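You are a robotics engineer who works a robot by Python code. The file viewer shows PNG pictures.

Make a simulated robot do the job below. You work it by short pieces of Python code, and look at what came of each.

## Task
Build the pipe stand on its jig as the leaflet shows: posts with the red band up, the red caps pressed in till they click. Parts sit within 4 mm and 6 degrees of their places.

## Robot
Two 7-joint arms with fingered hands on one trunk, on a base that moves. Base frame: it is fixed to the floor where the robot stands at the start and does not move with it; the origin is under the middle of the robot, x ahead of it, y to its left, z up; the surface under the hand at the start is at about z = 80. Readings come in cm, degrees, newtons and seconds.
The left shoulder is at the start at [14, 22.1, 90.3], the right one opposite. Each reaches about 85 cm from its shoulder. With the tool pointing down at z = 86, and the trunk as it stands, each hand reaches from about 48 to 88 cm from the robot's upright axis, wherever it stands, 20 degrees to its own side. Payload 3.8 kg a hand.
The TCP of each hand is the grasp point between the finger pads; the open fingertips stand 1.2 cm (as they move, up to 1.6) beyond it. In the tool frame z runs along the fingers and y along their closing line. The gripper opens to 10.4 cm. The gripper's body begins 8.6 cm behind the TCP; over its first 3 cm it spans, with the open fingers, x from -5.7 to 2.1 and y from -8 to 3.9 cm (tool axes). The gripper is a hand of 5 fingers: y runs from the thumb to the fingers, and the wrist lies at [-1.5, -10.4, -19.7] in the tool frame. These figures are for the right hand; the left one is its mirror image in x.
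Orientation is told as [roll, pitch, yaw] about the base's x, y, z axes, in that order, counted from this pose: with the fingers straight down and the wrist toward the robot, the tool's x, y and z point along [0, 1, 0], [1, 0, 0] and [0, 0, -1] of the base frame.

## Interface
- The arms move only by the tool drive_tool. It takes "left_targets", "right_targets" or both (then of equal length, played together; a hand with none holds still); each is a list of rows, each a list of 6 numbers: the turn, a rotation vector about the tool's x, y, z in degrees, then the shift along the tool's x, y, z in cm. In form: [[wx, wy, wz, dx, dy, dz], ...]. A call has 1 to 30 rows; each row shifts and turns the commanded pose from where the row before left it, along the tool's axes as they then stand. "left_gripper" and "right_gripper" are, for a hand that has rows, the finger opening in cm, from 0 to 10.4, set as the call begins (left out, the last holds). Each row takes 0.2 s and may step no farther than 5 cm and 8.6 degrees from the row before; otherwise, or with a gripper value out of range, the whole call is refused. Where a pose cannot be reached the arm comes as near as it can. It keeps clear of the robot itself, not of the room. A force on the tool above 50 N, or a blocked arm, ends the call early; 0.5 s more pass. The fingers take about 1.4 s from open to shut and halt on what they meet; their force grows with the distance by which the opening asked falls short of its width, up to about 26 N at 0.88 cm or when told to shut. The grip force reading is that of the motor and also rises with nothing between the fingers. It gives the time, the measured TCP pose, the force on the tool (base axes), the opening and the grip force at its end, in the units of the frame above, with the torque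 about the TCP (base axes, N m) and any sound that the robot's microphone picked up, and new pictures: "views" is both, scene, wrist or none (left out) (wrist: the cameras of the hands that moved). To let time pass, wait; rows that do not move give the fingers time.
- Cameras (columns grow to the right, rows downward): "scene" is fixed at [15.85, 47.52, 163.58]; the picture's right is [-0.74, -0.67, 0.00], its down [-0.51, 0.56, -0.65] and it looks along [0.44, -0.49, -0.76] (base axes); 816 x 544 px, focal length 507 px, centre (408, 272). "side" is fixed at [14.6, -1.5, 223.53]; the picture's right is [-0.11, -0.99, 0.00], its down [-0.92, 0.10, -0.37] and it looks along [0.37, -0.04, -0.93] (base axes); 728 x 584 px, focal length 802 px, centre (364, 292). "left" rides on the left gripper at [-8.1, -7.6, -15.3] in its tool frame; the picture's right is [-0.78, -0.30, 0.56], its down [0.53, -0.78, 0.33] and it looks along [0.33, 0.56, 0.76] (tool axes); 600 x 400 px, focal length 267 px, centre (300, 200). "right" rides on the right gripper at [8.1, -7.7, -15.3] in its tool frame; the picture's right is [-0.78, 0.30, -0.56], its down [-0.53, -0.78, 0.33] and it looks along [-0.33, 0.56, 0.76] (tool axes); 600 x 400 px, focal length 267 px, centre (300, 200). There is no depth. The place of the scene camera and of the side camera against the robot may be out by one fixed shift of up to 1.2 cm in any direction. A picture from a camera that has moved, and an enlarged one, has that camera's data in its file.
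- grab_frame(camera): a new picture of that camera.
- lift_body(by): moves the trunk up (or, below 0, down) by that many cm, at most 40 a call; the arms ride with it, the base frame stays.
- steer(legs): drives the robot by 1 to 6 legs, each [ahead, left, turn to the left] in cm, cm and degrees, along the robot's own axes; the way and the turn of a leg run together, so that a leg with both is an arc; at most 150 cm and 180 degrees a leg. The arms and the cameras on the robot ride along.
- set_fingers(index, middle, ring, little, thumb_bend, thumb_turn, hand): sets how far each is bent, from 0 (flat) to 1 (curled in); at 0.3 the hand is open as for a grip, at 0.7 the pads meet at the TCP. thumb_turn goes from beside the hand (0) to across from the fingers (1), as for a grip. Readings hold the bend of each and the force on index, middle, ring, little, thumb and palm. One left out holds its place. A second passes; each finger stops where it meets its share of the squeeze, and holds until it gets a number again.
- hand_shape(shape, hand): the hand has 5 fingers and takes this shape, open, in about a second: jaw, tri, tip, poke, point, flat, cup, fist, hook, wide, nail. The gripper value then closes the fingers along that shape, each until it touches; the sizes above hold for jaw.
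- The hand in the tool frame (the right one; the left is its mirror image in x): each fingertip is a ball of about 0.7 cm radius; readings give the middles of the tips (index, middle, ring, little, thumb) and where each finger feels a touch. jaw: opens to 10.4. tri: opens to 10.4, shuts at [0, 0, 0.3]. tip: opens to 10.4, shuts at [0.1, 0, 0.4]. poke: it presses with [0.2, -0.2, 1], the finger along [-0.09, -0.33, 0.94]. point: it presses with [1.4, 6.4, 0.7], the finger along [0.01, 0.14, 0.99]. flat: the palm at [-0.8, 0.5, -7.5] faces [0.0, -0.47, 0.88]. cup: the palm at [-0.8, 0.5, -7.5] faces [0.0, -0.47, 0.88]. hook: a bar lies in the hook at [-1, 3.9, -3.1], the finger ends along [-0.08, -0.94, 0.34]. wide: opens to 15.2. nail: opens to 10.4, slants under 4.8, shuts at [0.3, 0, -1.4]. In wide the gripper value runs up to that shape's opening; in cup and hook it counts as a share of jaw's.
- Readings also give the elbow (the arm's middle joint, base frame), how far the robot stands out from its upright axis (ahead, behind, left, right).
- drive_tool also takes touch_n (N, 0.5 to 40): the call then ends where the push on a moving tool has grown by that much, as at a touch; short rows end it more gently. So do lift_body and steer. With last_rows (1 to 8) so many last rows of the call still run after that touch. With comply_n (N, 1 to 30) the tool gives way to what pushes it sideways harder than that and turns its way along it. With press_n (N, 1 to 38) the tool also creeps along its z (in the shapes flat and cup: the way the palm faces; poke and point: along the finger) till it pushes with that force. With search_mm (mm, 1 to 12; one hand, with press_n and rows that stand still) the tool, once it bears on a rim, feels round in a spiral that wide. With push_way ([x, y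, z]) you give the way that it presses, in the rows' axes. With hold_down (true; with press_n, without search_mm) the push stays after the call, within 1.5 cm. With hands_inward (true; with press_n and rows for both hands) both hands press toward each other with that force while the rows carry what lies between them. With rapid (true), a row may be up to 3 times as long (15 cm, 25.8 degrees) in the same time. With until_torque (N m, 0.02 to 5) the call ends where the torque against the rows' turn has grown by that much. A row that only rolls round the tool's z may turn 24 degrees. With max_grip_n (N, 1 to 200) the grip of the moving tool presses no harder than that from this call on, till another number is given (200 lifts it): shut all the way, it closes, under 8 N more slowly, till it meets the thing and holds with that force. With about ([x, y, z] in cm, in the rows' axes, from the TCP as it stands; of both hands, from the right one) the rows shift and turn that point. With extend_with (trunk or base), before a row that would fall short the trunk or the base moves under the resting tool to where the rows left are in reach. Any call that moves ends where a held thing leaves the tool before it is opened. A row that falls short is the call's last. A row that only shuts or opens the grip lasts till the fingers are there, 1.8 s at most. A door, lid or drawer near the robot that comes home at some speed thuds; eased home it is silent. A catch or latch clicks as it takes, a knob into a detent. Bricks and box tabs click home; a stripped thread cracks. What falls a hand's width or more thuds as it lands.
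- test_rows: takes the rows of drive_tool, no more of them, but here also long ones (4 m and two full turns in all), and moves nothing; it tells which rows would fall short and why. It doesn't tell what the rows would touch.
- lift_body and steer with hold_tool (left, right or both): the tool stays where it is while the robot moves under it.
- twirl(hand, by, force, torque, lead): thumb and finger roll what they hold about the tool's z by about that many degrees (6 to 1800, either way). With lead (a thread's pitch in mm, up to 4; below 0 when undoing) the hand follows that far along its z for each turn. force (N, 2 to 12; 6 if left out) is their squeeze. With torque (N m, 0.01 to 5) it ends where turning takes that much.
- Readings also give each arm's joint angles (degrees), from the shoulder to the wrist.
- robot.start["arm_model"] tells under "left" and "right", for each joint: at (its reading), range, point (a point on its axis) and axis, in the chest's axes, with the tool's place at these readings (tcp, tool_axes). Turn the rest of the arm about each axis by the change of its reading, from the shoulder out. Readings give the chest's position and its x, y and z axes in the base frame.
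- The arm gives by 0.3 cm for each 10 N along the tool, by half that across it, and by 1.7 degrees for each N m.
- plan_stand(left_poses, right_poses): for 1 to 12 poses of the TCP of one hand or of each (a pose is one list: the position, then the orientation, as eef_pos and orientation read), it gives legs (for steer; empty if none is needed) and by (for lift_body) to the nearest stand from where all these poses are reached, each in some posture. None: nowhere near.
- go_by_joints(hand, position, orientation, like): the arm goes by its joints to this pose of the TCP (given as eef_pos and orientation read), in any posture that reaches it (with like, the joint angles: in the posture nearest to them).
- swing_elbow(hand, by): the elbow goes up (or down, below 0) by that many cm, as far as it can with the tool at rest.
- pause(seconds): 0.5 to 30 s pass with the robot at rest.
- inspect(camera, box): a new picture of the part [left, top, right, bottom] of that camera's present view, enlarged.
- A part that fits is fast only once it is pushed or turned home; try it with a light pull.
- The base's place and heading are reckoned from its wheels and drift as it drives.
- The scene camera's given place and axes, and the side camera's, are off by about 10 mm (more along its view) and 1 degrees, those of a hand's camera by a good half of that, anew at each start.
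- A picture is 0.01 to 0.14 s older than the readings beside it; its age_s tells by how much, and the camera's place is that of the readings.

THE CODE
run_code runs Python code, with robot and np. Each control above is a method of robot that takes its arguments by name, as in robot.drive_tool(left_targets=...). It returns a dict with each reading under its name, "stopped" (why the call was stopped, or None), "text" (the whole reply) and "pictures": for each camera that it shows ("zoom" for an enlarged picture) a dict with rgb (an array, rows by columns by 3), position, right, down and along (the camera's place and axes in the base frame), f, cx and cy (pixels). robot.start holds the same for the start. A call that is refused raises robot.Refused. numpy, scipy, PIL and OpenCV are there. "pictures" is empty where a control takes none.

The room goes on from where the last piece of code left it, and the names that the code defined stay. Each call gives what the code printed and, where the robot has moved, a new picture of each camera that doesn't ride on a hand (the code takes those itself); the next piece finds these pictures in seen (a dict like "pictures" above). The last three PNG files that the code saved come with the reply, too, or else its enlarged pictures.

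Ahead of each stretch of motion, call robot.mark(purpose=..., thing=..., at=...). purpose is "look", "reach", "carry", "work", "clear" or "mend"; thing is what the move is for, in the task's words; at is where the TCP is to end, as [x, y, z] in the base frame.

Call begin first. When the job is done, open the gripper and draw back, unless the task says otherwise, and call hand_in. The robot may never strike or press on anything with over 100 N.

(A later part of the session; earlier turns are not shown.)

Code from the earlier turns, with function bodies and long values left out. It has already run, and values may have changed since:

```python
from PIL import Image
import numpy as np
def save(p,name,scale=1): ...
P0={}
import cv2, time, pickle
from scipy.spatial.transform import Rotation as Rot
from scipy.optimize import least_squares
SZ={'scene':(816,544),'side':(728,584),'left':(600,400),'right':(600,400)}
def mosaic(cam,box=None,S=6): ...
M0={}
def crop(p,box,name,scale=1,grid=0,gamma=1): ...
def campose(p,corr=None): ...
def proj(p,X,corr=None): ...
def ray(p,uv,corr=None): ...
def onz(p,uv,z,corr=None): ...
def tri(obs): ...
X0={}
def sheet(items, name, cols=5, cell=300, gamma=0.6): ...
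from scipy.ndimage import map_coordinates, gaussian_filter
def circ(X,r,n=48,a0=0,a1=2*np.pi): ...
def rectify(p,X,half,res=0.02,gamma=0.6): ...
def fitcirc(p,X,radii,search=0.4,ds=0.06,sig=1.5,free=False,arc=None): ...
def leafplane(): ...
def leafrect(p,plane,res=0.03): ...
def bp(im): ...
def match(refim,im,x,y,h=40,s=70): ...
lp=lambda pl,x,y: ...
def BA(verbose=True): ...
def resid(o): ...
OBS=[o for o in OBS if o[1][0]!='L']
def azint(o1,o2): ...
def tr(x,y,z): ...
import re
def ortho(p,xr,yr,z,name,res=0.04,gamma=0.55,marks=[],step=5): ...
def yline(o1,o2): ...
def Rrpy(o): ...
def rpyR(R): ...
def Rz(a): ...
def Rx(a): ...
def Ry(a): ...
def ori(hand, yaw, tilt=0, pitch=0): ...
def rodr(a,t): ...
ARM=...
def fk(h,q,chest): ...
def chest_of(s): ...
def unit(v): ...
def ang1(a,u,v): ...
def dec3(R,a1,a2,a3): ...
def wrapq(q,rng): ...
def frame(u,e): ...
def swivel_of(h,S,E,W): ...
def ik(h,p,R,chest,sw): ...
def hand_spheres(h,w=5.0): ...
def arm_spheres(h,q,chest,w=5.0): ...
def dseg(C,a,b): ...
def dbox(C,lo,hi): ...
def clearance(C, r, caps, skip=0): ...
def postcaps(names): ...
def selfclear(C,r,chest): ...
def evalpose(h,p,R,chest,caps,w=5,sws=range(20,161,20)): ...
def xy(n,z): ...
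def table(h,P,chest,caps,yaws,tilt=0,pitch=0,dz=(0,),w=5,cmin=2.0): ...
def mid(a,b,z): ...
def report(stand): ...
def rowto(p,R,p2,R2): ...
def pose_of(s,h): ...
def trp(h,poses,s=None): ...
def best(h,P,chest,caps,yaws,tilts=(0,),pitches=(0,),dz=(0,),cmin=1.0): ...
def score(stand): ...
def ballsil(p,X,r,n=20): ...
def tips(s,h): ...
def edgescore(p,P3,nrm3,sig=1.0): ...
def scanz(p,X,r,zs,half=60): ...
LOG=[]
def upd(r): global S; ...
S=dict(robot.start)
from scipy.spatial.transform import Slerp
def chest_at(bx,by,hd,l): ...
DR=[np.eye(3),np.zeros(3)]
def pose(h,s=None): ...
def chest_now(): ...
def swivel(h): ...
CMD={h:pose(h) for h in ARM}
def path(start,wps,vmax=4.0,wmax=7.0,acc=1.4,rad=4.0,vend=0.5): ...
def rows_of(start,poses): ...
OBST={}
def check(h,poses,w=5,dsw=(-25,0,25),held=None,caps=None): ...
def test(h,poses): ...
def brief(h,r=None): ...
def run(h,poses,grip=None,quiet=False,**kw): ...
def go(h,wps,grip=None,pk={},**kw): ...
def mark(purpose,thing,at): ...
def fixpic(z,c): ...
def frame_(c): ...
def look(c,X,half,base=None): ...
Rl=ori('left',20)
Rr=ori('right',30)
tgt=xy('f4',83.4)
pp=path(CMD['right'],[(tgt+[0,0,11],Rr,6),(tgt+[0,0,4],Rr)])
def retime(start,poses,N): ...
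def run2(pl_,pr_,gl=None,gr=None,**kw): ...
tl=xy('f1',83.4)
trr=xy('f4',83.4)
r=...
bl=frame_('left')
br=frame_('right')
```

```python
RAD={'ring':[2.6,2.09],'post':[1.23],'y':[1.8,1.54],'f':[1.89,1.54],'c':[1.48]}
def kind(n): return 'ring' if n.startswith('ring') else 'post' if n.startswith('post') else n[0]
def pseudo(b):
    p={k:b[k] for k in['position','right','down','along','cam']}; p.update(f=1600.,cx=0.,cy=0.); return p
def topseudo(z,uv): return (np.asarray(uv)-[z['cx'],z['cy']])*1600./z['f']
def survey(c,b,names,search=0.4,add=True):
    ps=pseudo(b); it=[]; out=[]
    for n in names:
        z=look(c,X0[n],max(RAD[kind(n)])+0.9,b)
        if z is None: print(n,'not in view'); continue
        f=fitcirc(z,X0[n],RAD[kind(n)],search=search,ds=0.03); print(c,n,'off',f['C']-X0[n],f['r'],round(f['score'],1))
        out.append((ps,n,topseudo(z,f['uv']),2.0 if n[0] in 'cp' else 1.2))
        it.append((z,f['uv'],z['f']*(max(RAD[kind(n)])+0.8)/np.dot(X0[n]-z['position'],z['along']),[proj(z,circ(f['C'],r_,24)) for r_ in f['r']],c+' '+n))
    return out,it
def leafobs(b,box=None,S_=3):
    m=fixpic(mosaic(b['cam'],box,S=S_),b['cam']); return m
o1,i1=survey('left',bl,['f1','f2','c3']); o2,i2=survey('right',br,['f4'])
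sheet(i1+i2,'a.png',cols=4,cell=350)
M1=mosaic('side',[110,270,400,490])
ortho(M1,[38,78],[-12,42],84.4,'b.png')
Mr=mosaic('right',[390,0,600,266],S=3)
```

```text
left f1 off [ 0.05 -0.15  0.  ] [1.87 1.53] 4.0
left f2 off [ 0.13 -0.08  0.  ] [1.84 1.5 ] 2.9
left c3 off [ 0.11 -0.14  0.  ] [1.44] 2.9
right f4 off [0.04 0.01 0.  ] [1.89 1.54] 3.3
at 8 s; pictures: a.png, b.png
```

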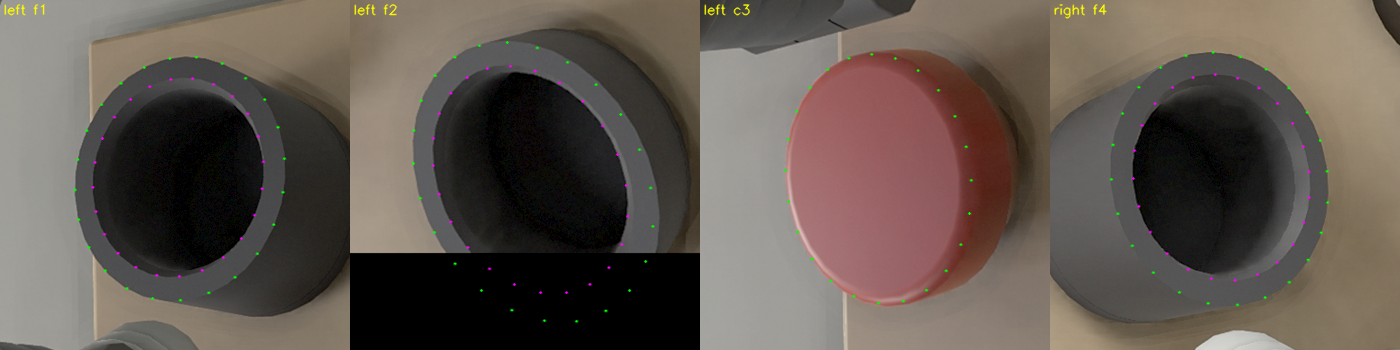

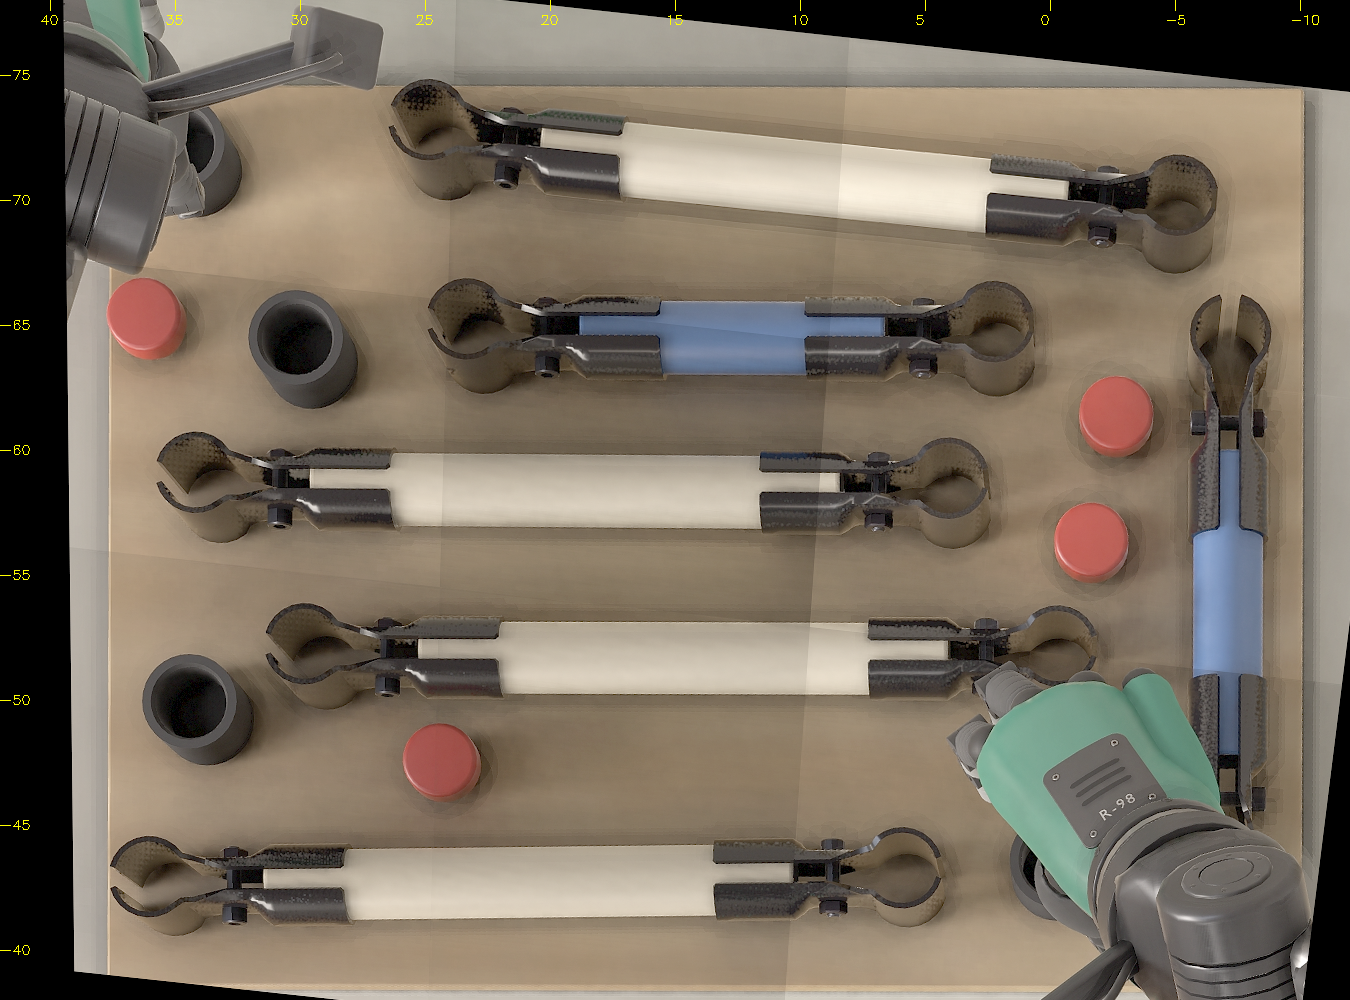

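```python
LN=sorted({o[1] for o in OBS if o[1][0]=='L'})
def leafbasis():
    G=np.array([X0[n] for n in LN]); nrm=np.linalg.svd(G-G.mean(0))[2][2]; e1=unit(np.cross(nrm,[0,0,1])); return e1,np.cross(nrm,e1)
def patch(p,X,e1,e2,n,res=0.03):
    g=np.arange(-n,n+1)*res; A,B_=np.meshgrid(g,g); uv=proj(p,X+A[...,None]*e1+B_[...,None]*e2)-0.5
    if 'gray' not in p: p['gray']=cv2.cvtColor(np.asarray(p['rgb']).astype(np.uint8),cv2.COLOR_RGB2GRAY)
    c=uv[n,n]
    if not(10<c[0]<p['gray'].shape[1]-10 and 10<c[1]<p['gray'].shape[0]-10): return None
    return cv2.remap(p['gray'],uv[...,0].astype(np.float32),uv[...,1].astype(np.float32),cv2.INTER_CUBIC,borderMode=cv2.BORDER_REPLICATE).astype(np.float32)
def matchleaf(p,search=0.6,h=40,thr=0.8):
    e1,e2=leafbasis(); out=[]; s=int(search/0.03); R,t=campose(p)
    for n in LN:
        X=X0[n]; d=(X-t)@R[:,2]
        if d<5: continue
        im=patch(p,X,e1,e2,h+s)
        if im is None: continue
        sg=max(1.5,0.6*d/p['f']/0.03)
        f=lambda a,s_:cv2.GaussianBlur(a,(0,0),s_)-cv2.GaussianBlur(a,(0,0),14)
        T=f(patch(M0['side'],X,e1,e2,h+s),np.hypot(sg,1.5))[s:-s,s:-s]
        Rr=cv2.matchTemplate(f(im,1.8),T,cv2.TM_CCOEFF_NORMED); _,m,_,(i,j)=cv2.minMaxLoc(Rr)
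        if m<thr or i in(0,2*s) or j in(0,2*s): continue
        di=0.5*(Rr[j,i-1]-Rr[j,i+1])/(Rr[j,i-1]-2*Rr[j,i]+Rr[j,i+1]); dj=0.5*(Rr[j-1,i]-Rr[j+1,i])/(Rr[j-1,i]-2*Rr[j,i]+Rr[j+1,i])
        off=np.array([i+di-s,j+dj-s])*0.03
        out.append((n,proj(p,X+off[0]*e1+off[1]*e2),off,m))
    return out
ml=matchleaf(Mr); print([(n,o.round(2).tolist(),round(m,2)) for n,uv,o,m in ml])
OBS+=o1+o2+[(o2[0][0],n,topseudo(Mr,uv),1.5) for n,uv,o,m in ml]
import inspect as _i
s=BA()
```

```text
[('L11', [0.03999999910593033, -0.12999999523162842], 1.0), ('L12', [0.029999999329447746, -0.12999999523162842], 1.0), ('L14', [0.009999999776482582, -0.14000000059604645], 0.89), ('L15', [0.019999999552965164, -0.14000000059604645], 0.99), ('L16', [0.009999999776482582, -0.12999999523162842], 0.99), ('L17', [0.019999999552965164, -0.09000000357627869], 1.0), ('L20', [0.019999999552965164, -0.10000000149011612], 0.99), ('L23', [0.019999999552965164, -0.12999999523162842], 0.99), ('L24', [0.019999999552965164, -0.07999999821186066], 0.99), ('L25', [0.029999999329447746, -0.09000000357627869], 1.0), ('L26', [-0.0, -0.1599999964237213], 0.96), ('L29', [0.05000000074505806, -0.11999999731779099], 0.97), ('L3', [0.029999999329447746, -0.07999999821186066], 0.98), ('L30', [0.029999999329447746, -0.10999999940395355], 0.99), ('L32', [0.05000000074505806, -0.10000000149011612], 0.96), ('L33', [0.029999999329447746, -0.12999999523162842], 1.0), ('L34', [0.03999999910593033, -0.10999999940395355], 0.99), ('L40', [0.05999999865889549, -0.09000000357627869], 1.0), ('L42', [0.009999999776482582, -0.10000000149011612], 0.98), ('L44', [0.029999999329447746, -0.10000000149011612], 0.99), ('L5', [0.03999999910593033, -0.09000000357627869], 0.98), ('L8', [0.03999999910593033, -0.10999999940395355], 0.99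)]
scene [ 0.68 -0.08 -0.06] [0.4  0.32 2.52] sd [0.1  0.11 0.06] [0.18 0.16 0.12]
side [ 0.32 -0.08  0.1 ] [0.13 0.16 1.27] sd [0.15 0.08 0.08] [0.19 0.35 0.18]
left [-0.3  -0.1   0.21] [ 0.25 -0.2  -0.28] sd [0.16 0.13 0.12] [0.06 0.07 0.09]
right [-0.15  0.47 -0.46] [-0.18  0.14  0.43] sd [0.13 0.11 0.09] [0.05 0.06 0.1 ]
scene 44 rms px 0.25 max 0.8 post1 
side 60 rms px 0.25 max 1.4 c1 
right 28 rms px 0.31 max 0.9 c1 (array([-0.01,  0.05, -0.04]), array([-0.01,  0.01, -0.  ]))
left 26 rms px 0.43 max 2.0 c1 (array([ 0.03,  0.  , -0.  ]), array([ 0.01, -0.02,  0.02]))
left 3 rms px 0.57 max 0.7 f1 (array([-0.01, -0.04,  0.01]), array([-0.03, -0.  , -0.03]))
right 23 rms px 0.14 max 0.3 L40 (array([-0.03, -0.05,  0.03]), array([-0.  ,  0.02,  0.01]))
c1 [62.04 -2.67 82.91] [0.09 0.05 0.1 ]
c2 [56.93 -1.64 82.91] [0.08 0.05 0.1 ]
c3 [66.08 36.68 82.9 ] [0.08 0.08 0.1 ]
f1 [72.66 35.06 83.8 ] [0.08 0.08 0.09]
f2 [64.82 30.33 83.8 ] [0.07 0.06 0.09]
f3 [50.21 34.6  83.8 ] [0.07 0.07 0.1 ]
f4 [43.79 -0.23 83.81] [0.06 0.05 0.09]
post1 [ 89.76 -40.34 101.86] [0.14 0.09 0.11]
post2 [ 89.74 -47.35 101.86] [0.15 0.1  0.11]
post3 [ 89.73 -54.34 101.86] [0.16 0.11 0.11]
post4 [ 89.71 -61.35 101.86] [0.16 0.13 0.11]
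ringFL [ 68.34 -24.09  83.09] [0.11 0.06 0.1 ]
ringFR [ 68.22 -54.13  83.09] [0.15 0.11 0.1 ]
ringNL [ 47.32 -24.01  83.09] [0.08 0.06 0.1 ]
ringNR [ 47.2  -54.05  83.09] [0.12 0.11 0.1 ]
y1 [ 81.03 -41.25  85.8 ] [0.14 0.09 0.12]
y2 [ 80.98 -50.87  85.8 ] [0.15 0.1  0.12]
y3 [ 81.71 -60.57  85.8 ] [0.17 0.12 0.12]
y4 [ 86.15 -59.68  85.8 ] [0.17 0.12 0.12]
at 8 s; pictures: none, as the robot has not moved
```

```python
tl=xy('f1',83.5)-0.07*Rl[:,1]; trr=xy('f4',83.5)-0.07*Rr[:,1]
mark('reach','black feet',tl)
r=run2(path(CMD['left'],[(tl,Rl)]),path(CMD['right'],[(trr,Rr)]))
Z=[[0,0,0,0,0,0]]
r=upd(robot.drive_tool(left_targets=Z,right_targets=Z,left_gripper=0,right_gripper=0,max_grip_n=14)); brief('left'); brief('right',r)
print(S['left_fingertips'],S['right_fingertips'])
bl=frame_('left'); br=frame_('right')
o1,i1=survey('left',bl,['f1']); o2,i2=survey('right',br,['f4'])
sheet(i1+i2,'a.png',cols=2,cell=500)
```

```text
t9.1 left p [72.67 35.18 83.4 ] rpy [ 0.2  0.  20. ] err [ 0.08  0.14 -0.1 ] [0.19 0.07 0.  ] F [-0.5, 0.0, -0.7] w 5.31 g 0.0 ff [0.0, 0.0, 0.0, 0.1, 0.1, 0.0] sw 77 elb [30.1, 39.65, 103.51] lift -17.5
t9.1 right p [43.63 -0.4  83.58] rpy [-0.  -0.1 30.3] err [-0.1  -0.13  0.08] [ 0.05 -0.09  0.3 ] F [-0.1, -0.8, 0.1] w 5.31 g 0.0 ff [0.0, 0.1, 0.0, 0.0, 0.0, 0.1] sw 117 elb [31.42, -35.74, 118.11] lift -17.5
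   > left joints allow a turn about the tool's z of: [50.0, -50.0]
   > right joints allow a turn about the tool's z of: [10.0, -30.0]
t11.0 left p [72.68 35.19 83.4 ] rpy [ 0.2  0.1 20. ] err [ 0.09  0.15 -0.1 ] [ 0.15  0.16 -0.  ] F [-0.5, -0.3, 0.2] w 3.0 g 14.0 ff [6.6, 6.8, 0.0, 0.0, 12.9, 0.0] sw 77 elb [30.1, 39.65, 103.51] lift -17.5
t11.0 right p [43.65 -0.4  83.59] rpy [-0.  -0.1 30.3] err [-0.08 -0.13  0.09] [ 0.05 -0.09  0.3 ] F [0.1, 0.5, -0.5] w 3.02 g 10.0 ff [5.7, 3.5, 0.1, 0.1, 9.1, 0.1] sw 117 elb [31.42, -35.74, 118.11] lift -17.5
   > left joints allow a turn about the tool's z of: [50.0, -50.0]
   > right joints allow a turn about the tool's z of: [10.0, -30.0]
[[-0.88, 2.18, 0.49], [0.75, 2.12, 0.42], [2.5, -0.67, -6.14], [3.61, -0.73, -6.64], [-0.01, -2.35, 0.28]] [[0.87, 2.13, 0.34], [-0.87, 2.14, 0.39], [-2.52, -0.67, -6.13], [-3.54, -0.85, -6.67], [-0.01, -2.57, 0.35]]
left f1 off [ 0.04 -0.11  0.  ] [1.88 1.53] 4.0
right f4 off [-0.1  -0.16  0.  ] [1.91 1.56] 3.5
at 11 s; pictures: scene, side, a.png
```

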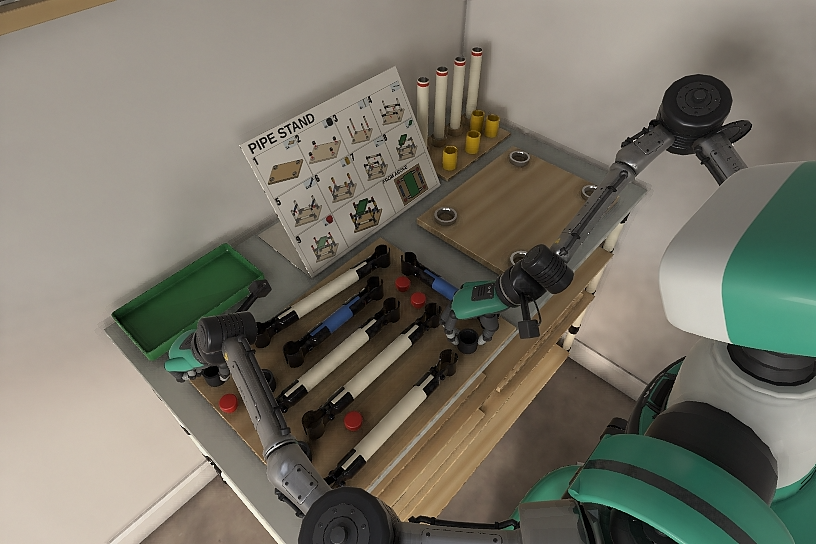

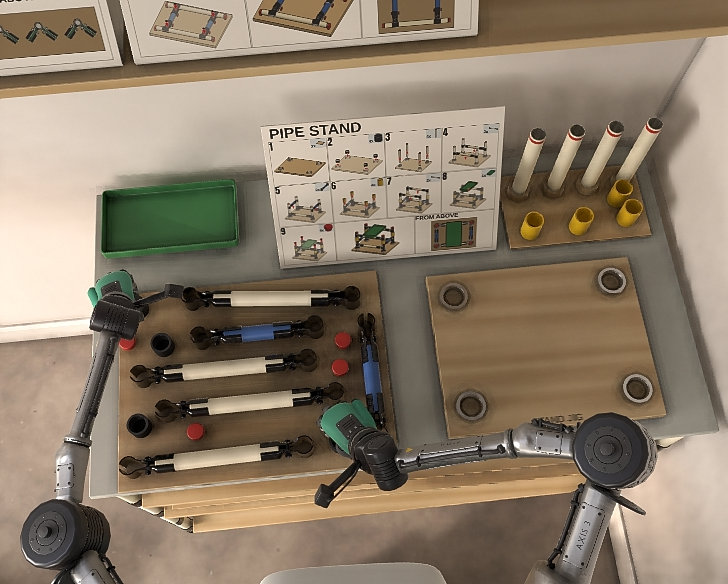

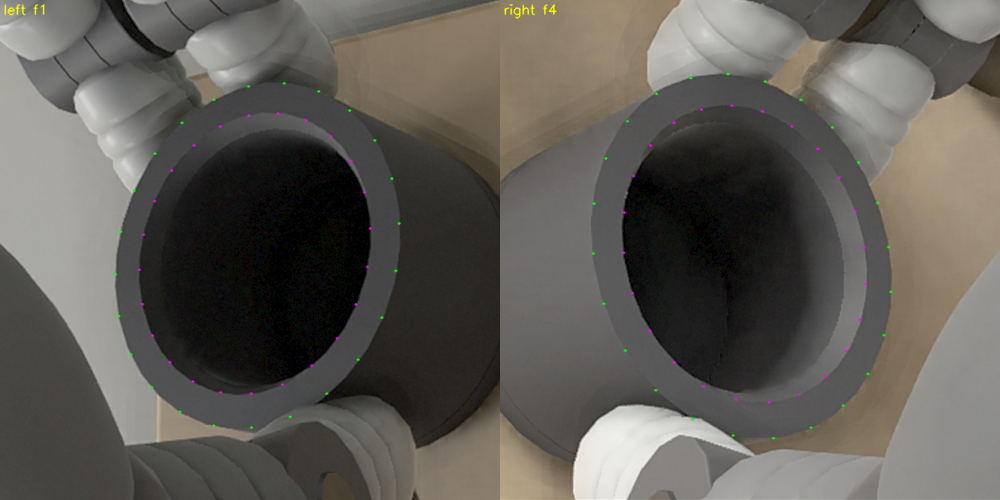

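```python
def inhand(h,Xw): p,R=pose(h); return R.T@(np.asarray(Xw)-p)
HL=inhand('left',onz(o1[0][0],o1[0][2],83.8)); HR=inhand('right',onz(o2[0][0],o2[0][2],83.8)); print(HL,HR)
Rl=ori('left',-45); Rr=ori('right',-15)
hl=xy('ringNL',83.09+3+1.0)-Rl@HL; hr=xy('ringNR',83.09+3+1.0)-Rr@HR
pl_=path(CMD['left'],[(CMD['left'][0]+[0,0,9],None,5),(hl+[0,0,5],Rl,4),(hl,Rl)])
pr_=path(CMD['right'],[(CMD['right'][0]+[0,0,9],None,5),(hr+[0,0,5],Rr,4),(hr,Rr)])
print(len(pl_),check('left',pl_)); print(len(pr_),check('right',pr_))
N=max(len(pl_),len(pr_))
t=robot.test_rows(left_targets=rows_of(CMD['left'],retime(CMD['left'],pl_,N)),right_targets=rows_of(CMD['right'],retime(CMD['right'],pr_,N)))['text'].split('\n')[0]; print(t)
if 'every row' in t:
    mark('carry','black feet',hr); r=run2(pl_,pr_)
    bl=frame_('left'); br=frame_('right')
    Image.fromarray(np.hstack([bl['rgb'],br['rgb']])).resize((1800,600)).save('a.png')
```

```text
[-0.23 -0.06 -0.4 ] [-0.02  0.04 -0.21]
22 sw51 (6.7, 'table', 'sph14', 'row0') jm(13, 19) | sw76 (6.7, 'table', 'sph14', 'row0') jm(18, 19) | sw101 (6.7, 'table', 'sph13', 'row0') jm(18, 21)
19 sw91 (6.8, 'table', 'sph14', 'row0') jm(7, 7) | sw116 (6.8, 'table', 'sph14', 'row0') jm(7, 7) | sw141 (6.8, 'table', 'sph14', 'row0') jm(-2, 4)
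every row is in reach
t16.2 left p [ 47.58 -23.96  86.6 ] rpy [  0.1   0.  -44.9] err [ 0.05 -0.06 -0.09] [ 0.07 -0.07  0.1 ] F [-0.1, -0.9, -0.2] w 2.84 g 14.3 ff [6.9, 6.4, 0.0, 0.1, 13.1, 0.0] sw 83 elb [35.73, 16.84, 105.44] lift -17.5
t16.2 right p [ 47.3  -54.15  86.99] rpy [  0.3   0.1 -14.6] err [ 0.13 -0.13  0.11] [0.32 0.02 0.4 ] F [0.2, -0.3, -0.1] w 2.95 g 13.9 ff [8.1, 4.7, 0.1, 0.1, 12.7, 0.0] sw 78 elb [4.21, -50.58, 103.3] lift -17.5
   > left joints allow a turn about the tool's z of: [80.0, -50.0]
   > right joints allow a turn about the tool's z of: [170.0, -140.0]
at 16 s; pictures: scene, side, a.png
```

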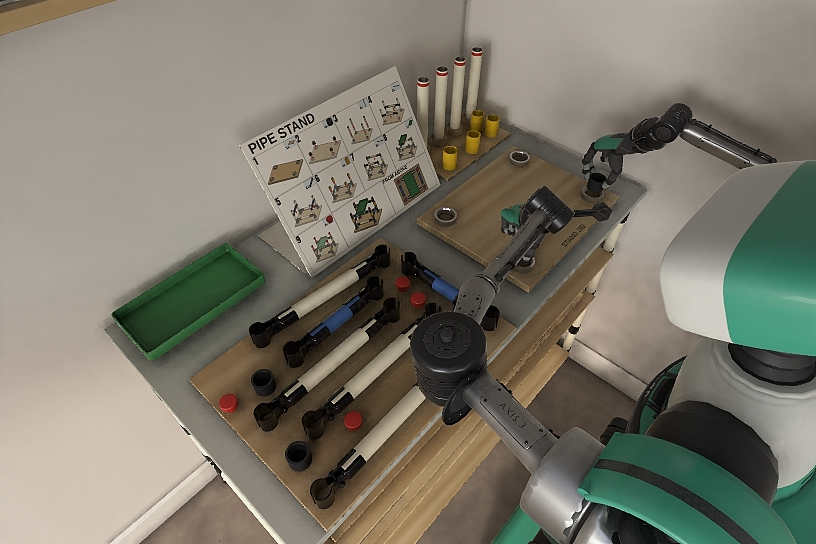

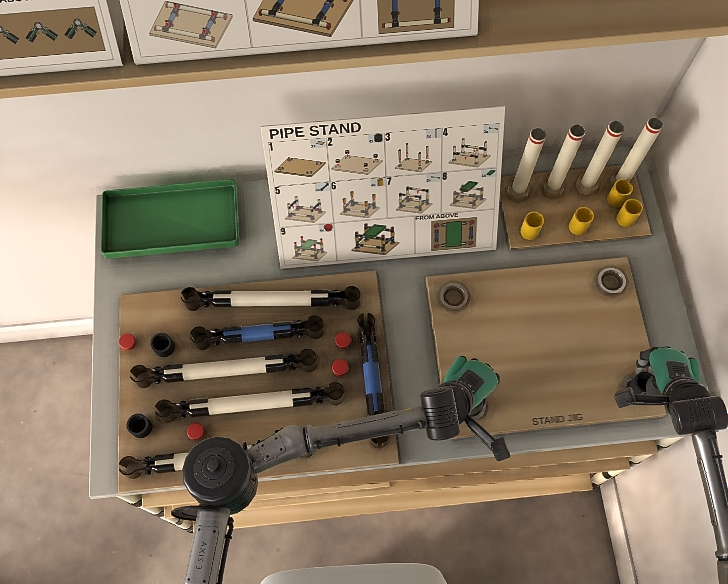

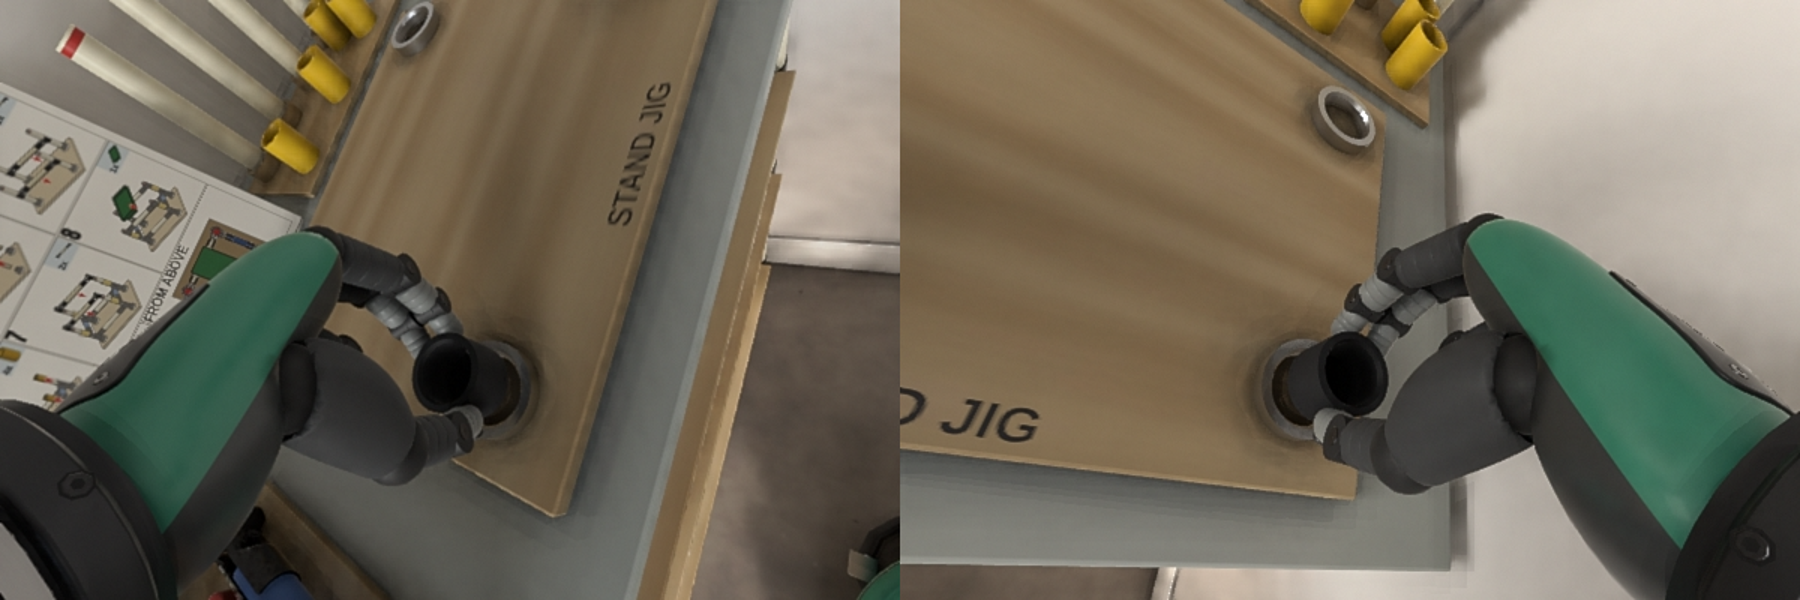

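```python
def prep(p):
    if 'g3' not in p:
        im=255*(np.asarray(p['rgb'],np.float32)/255.)**0.6; p['g3']=cv2.GaussianBlur(im,(0,0),1.0)
    return p['g3']
def basis(a):
    a=unit(a); u=unit(np.cross(a,[0,1,0]) if abs(a[1])<0.9 else np.cross(a,[1,0,0])); return u,np.cross(a,u)
def m_circle(C,a,r,n=60,cam=None,half=180,far=False):
    u,v=basis(a); 
    if cam is None: th=np.linspace(0,2*np.pi,n,endpoint=False)
    else:
        d=cam-C; t0=np.arctan2(d@v,d@u)+(np.pi if far else 0); th=t0+np.radians(np.linspace(-half,half,n))
    return C+r*(np.outer(np.cos(th),u)+np.outer(np.sin(th),v)),np.outer(-np.sin(th),u)+np.outer(np.cos(th),v)
def m_sil(C,a,r,s0,s1,cam,n=20):
    a=unit(a); d=cam-C; d=d-a*(d@a); D=np.linalg.norm(d); d/=D; e=np.cross(a,d); c=r/D; s=np.sqrt(1-c*c); t=np.linspace(s0,s1,n)[:,None]
    return np.vstack([C+a*t+r*(c*d+s*e),C+a*t+r*(c*d-s*e)]),np.tile(a,(2*n,1))
def cat(*ms): return np.vstack([m[0] for m in ms]),np.vstack([m[1] for m in ms])
def fitmodel(pics,model,x0,sig,searches=(0.3,0.2,0.1,0.06,0.05),minedge=2.0,mask=None):
    x=np.array(x0,float); x0=x.copy(); sig=np.array(sig,float); info=[]
    for sr in searches:
        tg=[]
        for p in pics:
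            R,t=campose(p); P,T=model(x,t,p); uv=proj(p,P); tt=proj(p,P+0.01*T)-uv; tt/=np.linalg.norm(tt,axis=1,keepdims=True)+1e-12; nn=np.stack([-tt[:,1],tt[:,0]],1)
            ppc=p['f']/((P-t)@R[:,2]); im=prep(p); k=np.linspace(-1,1,41)
            off=k[None,:]*np.maximum(sr*ppc,2.0)[:,None]; Q=uv[:,None,:]+off[...,None]*nn[:,None,:]-0.5
            G=0
            for c_ in range(3):
                g=0
                for w_ in(-1.5,0,1.5):
                    Qa=Q+nn[:,None,:]*0.8+w_*tt[:,None,:]; Qb=Q-nn[:,None,:]*0.8+w_*tt[:,None,:]
                    g=g+(map_coordinates(im[...,c_],[Qa[...,1],Qa[...,0]],order=1,mode='nearest')-map_coordinates(im[...,c_],[Qb[...,1],Qb[...,0]],order=1,mode='nearest'))/3
                G=G+g**2
            G=np.sqrt(G); pk=np.zeros_like(G); pk[:,1:-1]=np.where((G[:,1:-1]>=G[:,:-2])&(G[:,1:-1]>G[:,2:]),G[:,1:-1],0)
            j=(np.sqrt(pk)*np.exp(-k**2/1.5)).argmax(1); ii=np.arange(len(j))
            ok=(pk[ii,j]>minedge)&(uv[:,0]>3)&(uv[:,1]>3)&(uv[:,0]<im.shape[1]-3)&(uv[:,1]<im.shape[0]-3)
            if mask is not None: ok&=mask(p,P,t)
            tg.append((p,t,uv+off[ii,j][:,None]*nn,nn,ppc,ok))
        def res(x):
            r=[(((proj(p,model(x,t,p)[0])-q)*nn).sum(1)/ppc)[ok]/max(0.015,sr/6) for p,t,q,nn,ppc,ok in tg]
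            return np.concatenate(r+[(x-x0)/sig])
        s=least_squares(res,x,loss='cauchy',f_scale=1.0,x_scale=sig); x=s.x
    r=res(x)[:-len(x)]; ntot=sum(len(g[5]) for g in tg)
    sd=np.sqrt(np.diag(np.linalg.inv(s.jac.T@s.jac)))
    return x,dict(inl=round(float((np.abs(r)<1.5).sum()/ntot),2),sd=sd)
def axis_of(x): return unit([np.tan(np.radians(x[0])),np.tan(np.radians(x[1])),1])
def foot_model(x,cam,p=None):
    C=x[:3]; a=axis_of(x[3:5])
    return cat(m_circle(C,a,1.89),m_circle(C,a,1.535),m_sil(C,a,1.9,-2.7,-0.2,cam,12),m_circle(C-2.85*a,a,1.9,24,cam,70))
def ring_model(x,cam,p=None): return cat(m_circle(x[:3],[0,0,1],2.6),m_circle(x[:3],[0,0,1],2.09))
def handmask(h,extra=[]):
    p0,R0_=pose(h); T=p0+np.array(S[h+'_fingertips'])@R0_.T
    sp=[(T[i],0.95) for i in range(5)]+[(T[i]+R0_@np.array([0,sy*dy,-dz]),rr) for i,sy in((0,1),(1,1),(2,1),(4,-1)) for dy,dz,rr in((0.5,1.2,1.05),(1.0,2.4,1.15),(1.4,3.8,1.25))]+extra
    def m(p,P,t):
        ok=np.ones(len(P),bool); d=P-t; L=np.linalg.norm(d,axis=1); d/=L[:,None]
        for C,rr in sp:
            s=d@(C-t); ok&=~((np.linalg.norm(np.cross(d,C-t),axis=1)<rr)&(s<L-0.3))
        return ok
    return m
def item(p,X,half,models,lab=''):
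    R,t=campose(p); return (p,proj(p,X),p['f']*half/((np.asarray(X)-t)@R[:,2]),[proj(p,m(x,t,p)[0]) for m,x in models],lab)
def foot_vs_ring(h,Hh,ring,b,others=[]):
    p,R=pose(h); C=p+R@Hh; z=look(h,(C+X0[ring])/2,3.8,b); ps=[z]+[look(c,(C+X0[ring])/2,4) for c in others]
    xf,inf=fitmodel([z],foot_model,np.r_[C,0,0],[.3,.3,.1,4,4],mask=handmask(h))
    xr,inr=fitmodel([z],ring_model,X0[ring],[.3,.3,.03],mask=handmask(h,[(xf[:3]-[0,0,d],2.0) for d in(0,1,2,2.6)]))
    bot=xf[:3]-3*axis_of(xf[3:]); print(h,'foot',xf,inf,'pred',C,'\n   ring',xr,inr,'map',X0[ring],' bottom-ring',bot-xr)
    its=[item(z,(C+X0[ring])/2,3.8,[(foot_model,xf),(ring_model,xr)],h)]
    for q in ps[1:]:
        x2,i2=fitmodel([q],foot_model,xf,[.3,.3,.03,2,2],mask=handmask(h)); print('   ',q['cam'],x2,i2,'bottom-ring',x2[:3]-3*axis_of(x2[3:])-X0[ring])
        its.append(item(q,(C+X0[ring])/2,4,[(foot_model,x2),(ring_model,X0[ring])],q['cam']))
    return xf,xr,its,z
fl,rl,i1,zl=foot_vs_ring('left',HL,'ringNL',bl); fr,rr_,i2,zr=foot_vs_ring('right',HR,'ringNR',br,['scene'])
sheet(i1+i2,'a.png',cols=3,cell=520)
```

```text
left foot [ 47.45 -24.11  86.91   0.25   0.31] {'inl': 0.82, 'sd': array([0.01, 0.  , 0.01, 0.11, 0.15])} pred [ 47.37 -24.08  87.  ] 
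   ring [ 47.33 -24.    83.09] {'inl': 0.41, 'sd': array([0.01, 0.  , 0.03])} map [ 47.32 -24.01  83.09]  bottom-ring [ 0.11 -0.13  0.83]
right foot [ 47.3  -54.06  87.35   0.51   0.44] {'inl': 0.83, 'sd': array([0.01, 0.01, 0.01, 0.14, 0.11])} pred [ 47.33 -54.18  87.2 ] 
   ring [ 47.33 -54.06  83.11] {'inl': 0.43, 'sd': array([0.01, 0.01, 0.03])} map [ 47.2  -54.05  83.09]  bottom-ring [-0.05 -0.03  1.24]
    scene [ 47.16 -53.99  87.36   0.24   0.85] {'inl': 0.73, 'sd': array([0.02, 0.05, 0.04, 0.13, 0.1 ])} bottom-ring [-0.05  0.01  1.27]
at 16 s; pictures: a.png
```

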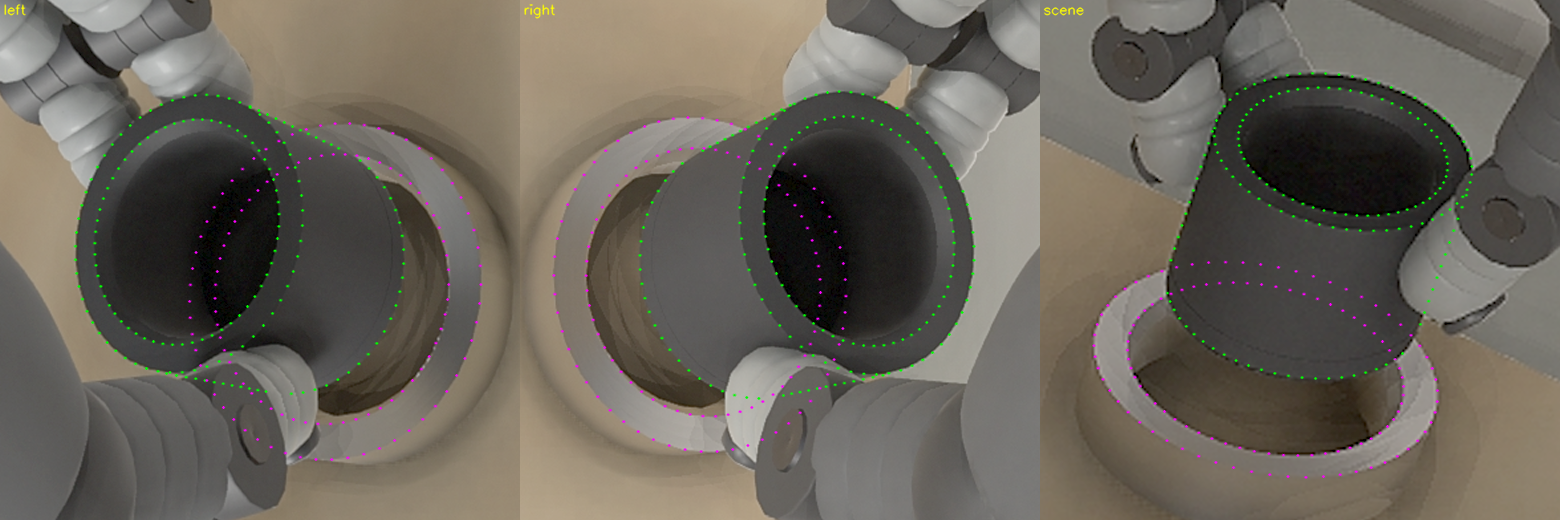

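```python
def ins_path(h,dxy,gap,depth,R=None,step=0.5):
    p,R0_=CMD[h]; R=R0_ if R is None else R; d=np.r_[dxy,0]
    a=p+d-[0,0,max(gap-0.35,0)]; out=retime((p,R0_),[(p+d*0.8-[0,0,max(gap-0.35,0)*0.5],R),(a,R)],2)
    tot=depth+min(gap,0.35); n=int(np.ceil(tot/step))
    return out+[(a-[0,0,tot*(i+1)/n],R) for i in range(n)]
pl_=ins_path('left',[-0.11,0.13],0.83,1.3); pr_=ins_path('right',[0.05,0.01],1.25,1.3)
mark('carry','black feet',pr_[-1][0])
r=run2(pl_,pr_,touch_n=10)
bl=frame_('left'); br=frame_('right')
fl,rl,i1,zl=foot_vs_ring('left',inhand('left',xy('ringNL',84.9)),'ringNL',bl); fr,rr_,i2,zr=foot_vs_ring('right',inhand('right',xy('ringNR',84.9)),'ringNR',br,['scene'])
sheet(i1+i2,'a.png',cols=3,cell=520)
```

```text
t17.8 left p [ 47.35 -23.57  84.49] rpy [  0.1  -0.1 -44.9] err [-0.07  0.2  -0.07] [ 0.   -0.14  0.1 ] F [1.5, -1.4, 2.1] w 2.82 g 14.4 ff [7.9, 7.4, 0.0, 0.1, 12.8, 0.0] sw 82 elb [35.45, 17.23, 104.57] lift -17.5
t17.8 right p [ 47.32 -54.09  84.53] rpy [  0.3   0.  -14.6] err [ 0.1  -0.08  0.2 ] [ 0.29 -0.08  0.4 ] F [0.2, -0.5, 3.0] w 2.96 g 13.5 ff [8.5, 5.2, 0.1, 0.0, 13.2, 0.1] sw 80 elb [3.92, -50.73, 103.11] lift -17.5
   > left joints allow a turn about the tool's z of: [80.0, -50.0]
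   > right joints allow a turn about the tool's z of: [180.0, -130.0]
left foot [ 47.32 -23.96  84.85  -0.34   0.16] {'inl': 0.73, 'sd': array([0.01, 0.  , 0.02, 0.17, 0.17])} pred [ 47.32 -24.01  84.9 ] 
   ring [ 47.37 -24.04  83.  ] {'inl': 0.39, 'sd': array([0.04, 0.01, 0.06])} map [ 47.32 -24.01  83.09]  bottom-ring [-0.03  0.07 -1.15]
right foot [ 47.23 -54.    84.88   0.19   0.4 ] {'inl': 0.71, 'sd': array([0.01, 0.01, 0.02, 0.21, 0.17])} pred [ 47.2  -54.05  84.9 ] 
   ring [ 47.23 -54.03  83.09] {'inl': 0.34, 'sd': array([0.01, 0.01, 0.03])} map [ 47.2  -54.05  83.09]  bottom-ring [-0.01  0.02 -1.21]
    scene [ 47.21 -54.04  84.87   0.05   0.42] {'inl': 0.63, 'sd': array([0.01, 0.04, 0.03, 0.16, 0.11])} bottom-ring [ 0.01 -0.01 -1.22]
at 18 s; pictures: scene, side, a.png
```

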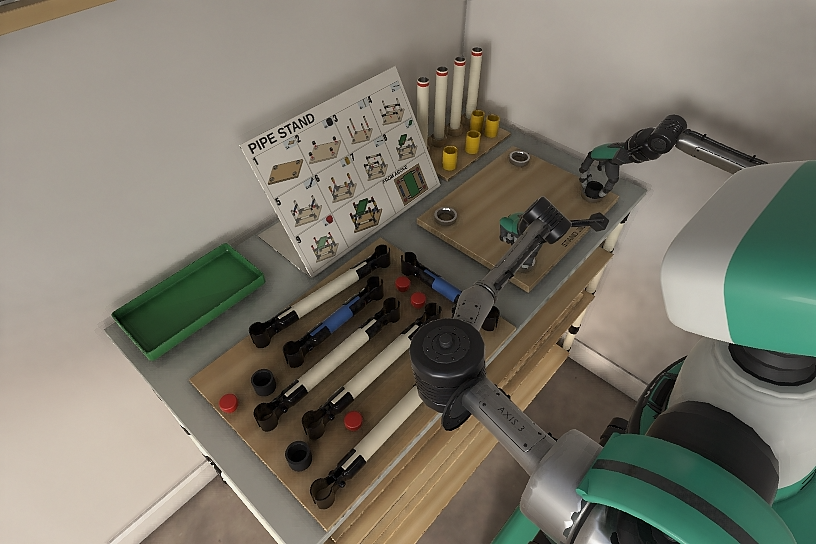

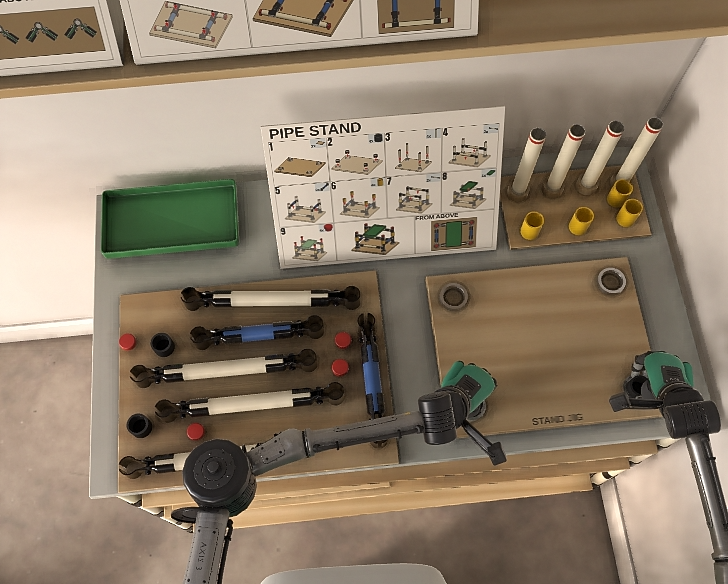

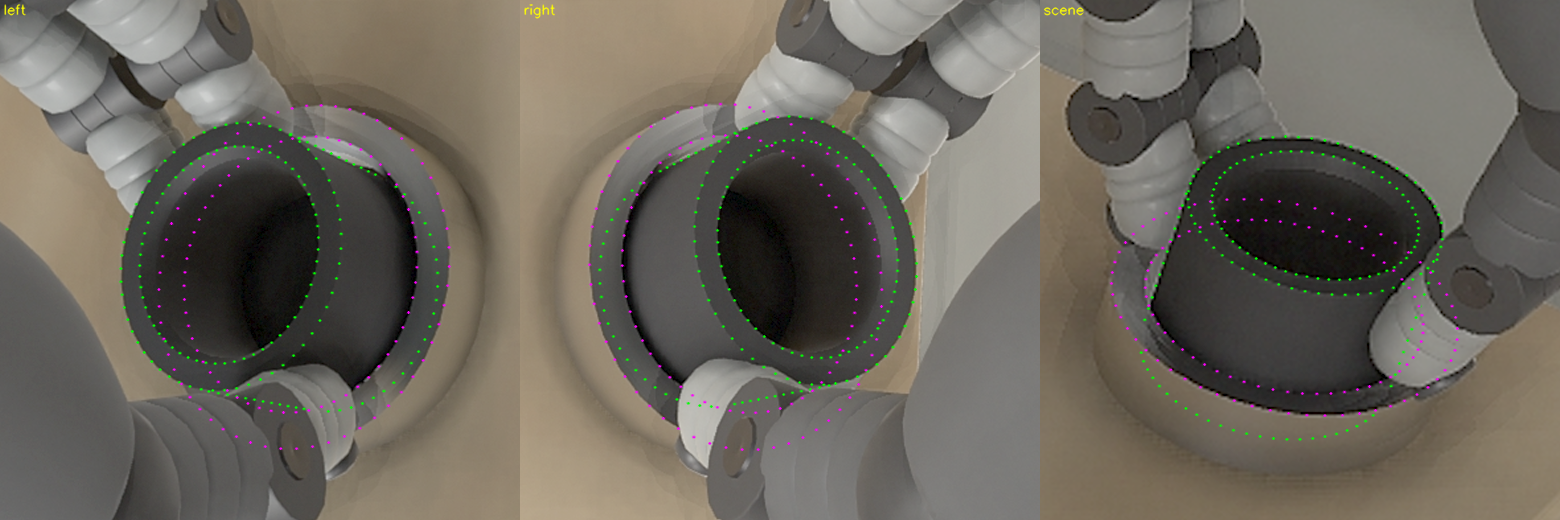

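```python
def release_path(h,wps,n=2,**pk): return [CMD[h]]*n+path(CMD[h],wps,**pk)
pl_=release_path('left',[(CMD['left'][0]+[0,0,10],None,5),((44,5,100),ori('left',-15),12),((40,36,100),ori('left',0))])
pr_=release_path('right',[(CMD['right'][0]+[0,0,10],None,5),((54,-26,97),ori('right',10))])
pr_=pr_+[pr_[-1]]*(len(pl_)-len(pr_))
print(len(pl_),check('left',pl_)); print(len(pr_),check('right',pr_))
t=robot.test_rows(left_targets=rows_of(CMD['left'],pl_),right_targets=rows_of(CMD['right'],pr_))['text'].split('\n')[0]; print(t)
```

```text
22 sw57 (6.6, 'table', 'sph14', 'row1') jm(4, 16) | sw82 (6.6, 'table', 'sph14', 'row1') jm(4, 16) | sw107 (6.6, 'table', 'sph13', 'row1') jm(4, 16)
22 sw54 (6.3, 'table', 'sph13', 'row0') jm(23, 12) | sw79 (6.3, 'table', 'sph14', 'row0') jm(28, 3) | sw104 (6.3, 'table', 'sph14', 'row0') jm(28, 10)
every row is in reach
at 18 s; pictures: scene, side
```

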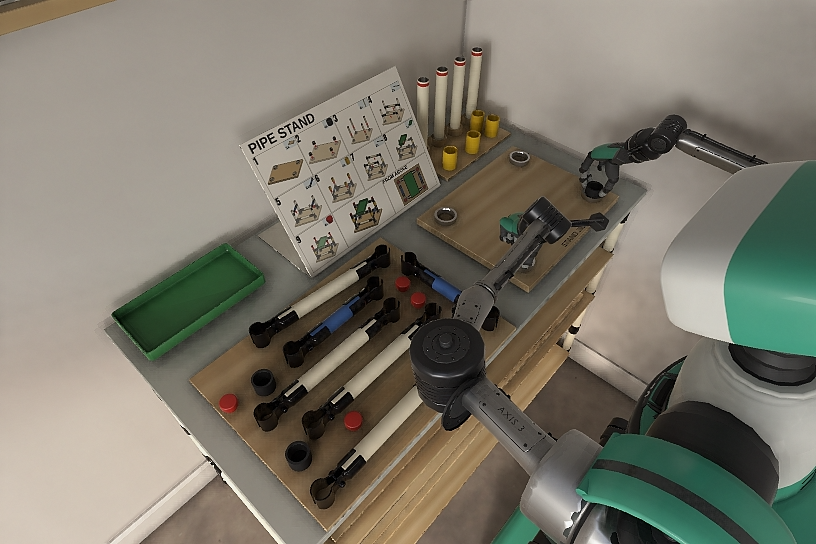

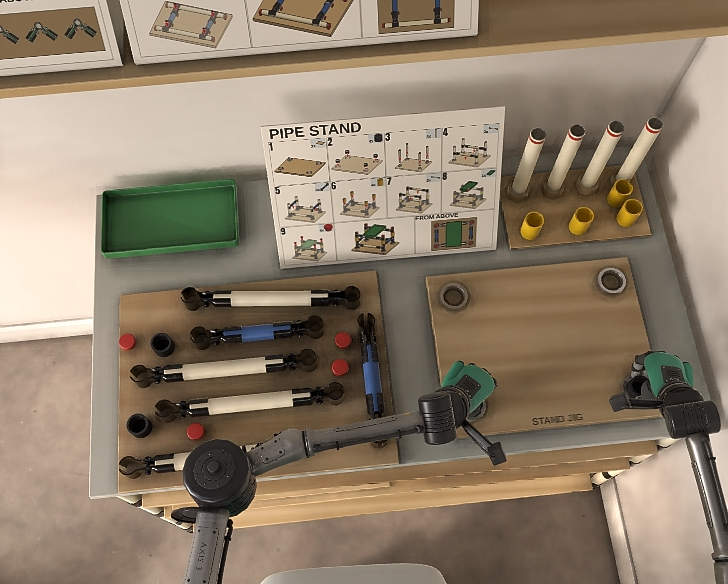

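```python
mark('clear','black feet',(54,-26,97))
r=upd(robot.drive_tool(left_targets=Z,right_targets=Z,left_gripper=5.4,right_gripper=5.4)); brief('left'); brief('right',r)
pl_=path(CMD['left'],[(CMD['left'][0]+[0,0,10],None,5),((49,5,100),ori('left',-15),12),((42,39,100),ori('left',5))])
pr_=path(CMD['right'],[(CMD['right'][0]+[0,0,10],None,5),((54,-26,97),ori('right',10))])
pr_=pr_+[pr_[-1]]*(len(pl_)-len(pr_))
print(check('left',pl_))
r=run2(pl_,pr_); print(S['stands out'])
z=fixpic(robot.inspect(camera='scene',box=[440,300,816,544])['pictures']['zoom'],'scene'); Zb=z
crop(z,[0,0,816,544],'a.png',1.5,gamma=0.6)
```

```text
t19.5 left p [ 47.36 -23.81  84.53] rpy [  0.1   0.  -44.9] err [-0.06 -0.04 -0.03] [ 0.07 -0.07  0.1 ] F [0.1, 0.0, 1.1] w 5.44 g 0.0 ff [0.0, 0.0, 0.1, 0.0, 0.0, 0.0] sw 82 elb [35.45, 17.23, 104.57] lift -17.5
t19.5 right p [ 47.25 -54.05  84.48] rpy [  0.3   0.  -14.6] err [ 0.03 -0.04  0.15] [ 0.29 -0.08  0.4 ] F [0.2, 0.7, -1.0] w 5.44 g 0.0 ff [0.0, 0.0, 0.0, 0.0, 0.0, 0.0] sw 80 elb [3.92, -50.73, 103.11] lift -17.5
   > left joints allow a turn about the tool's z of: [80.0, -50.0]
   > right joints allow a turn about the tool's z of: [180.0, -130.0]
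sw57 (7.8, 'table', 'sph14', 'row0') jm(9, 11) | sw82 (7.8, 'table', 'sph14', 'row0') jm(10, 15) | sw107 (7.8, 'table', 'sph13', 'row0') jm(10, 15)
t24.2 left p [41.89 39.13 99.79] rpy [-0.2 -0.2  4.8] err [-0.11  0.13 -0.21] [-0.18 -0.22 -0.2 ] F [-0.8, 0.4, 0.0] w 5.44 g 0.1 ff [0.0, 0.0, 0.0, 0.0, 0.1, 0.0] sw 82 elb [2.2, 51.16, 109.93] lift -17.5
t24.2 right p [ 54.   -26.06  97.11] rpy [ 0.1 -0.3 10. ] err [ 0.   -0.06  0.11] [ 0.15 -0.28  0.  ] F [-0.2, 0.0, -0.5] w 5.47 g 0.1 ff [0.0, 0.0, 0.0, 0.0, 0.0, 0.0] sw 101 elb [17.06, -48.37, 117.34] lift -17.5
   > left joints allow a turn about the tool's z of: [130.0, -60.0]
   > right joints allow a turn about the tool's z of: [120.0, -140.0]
[61.0, 31.6, 57.7, 56.0]
at 24 s; pictures: scene, side, a.png
```

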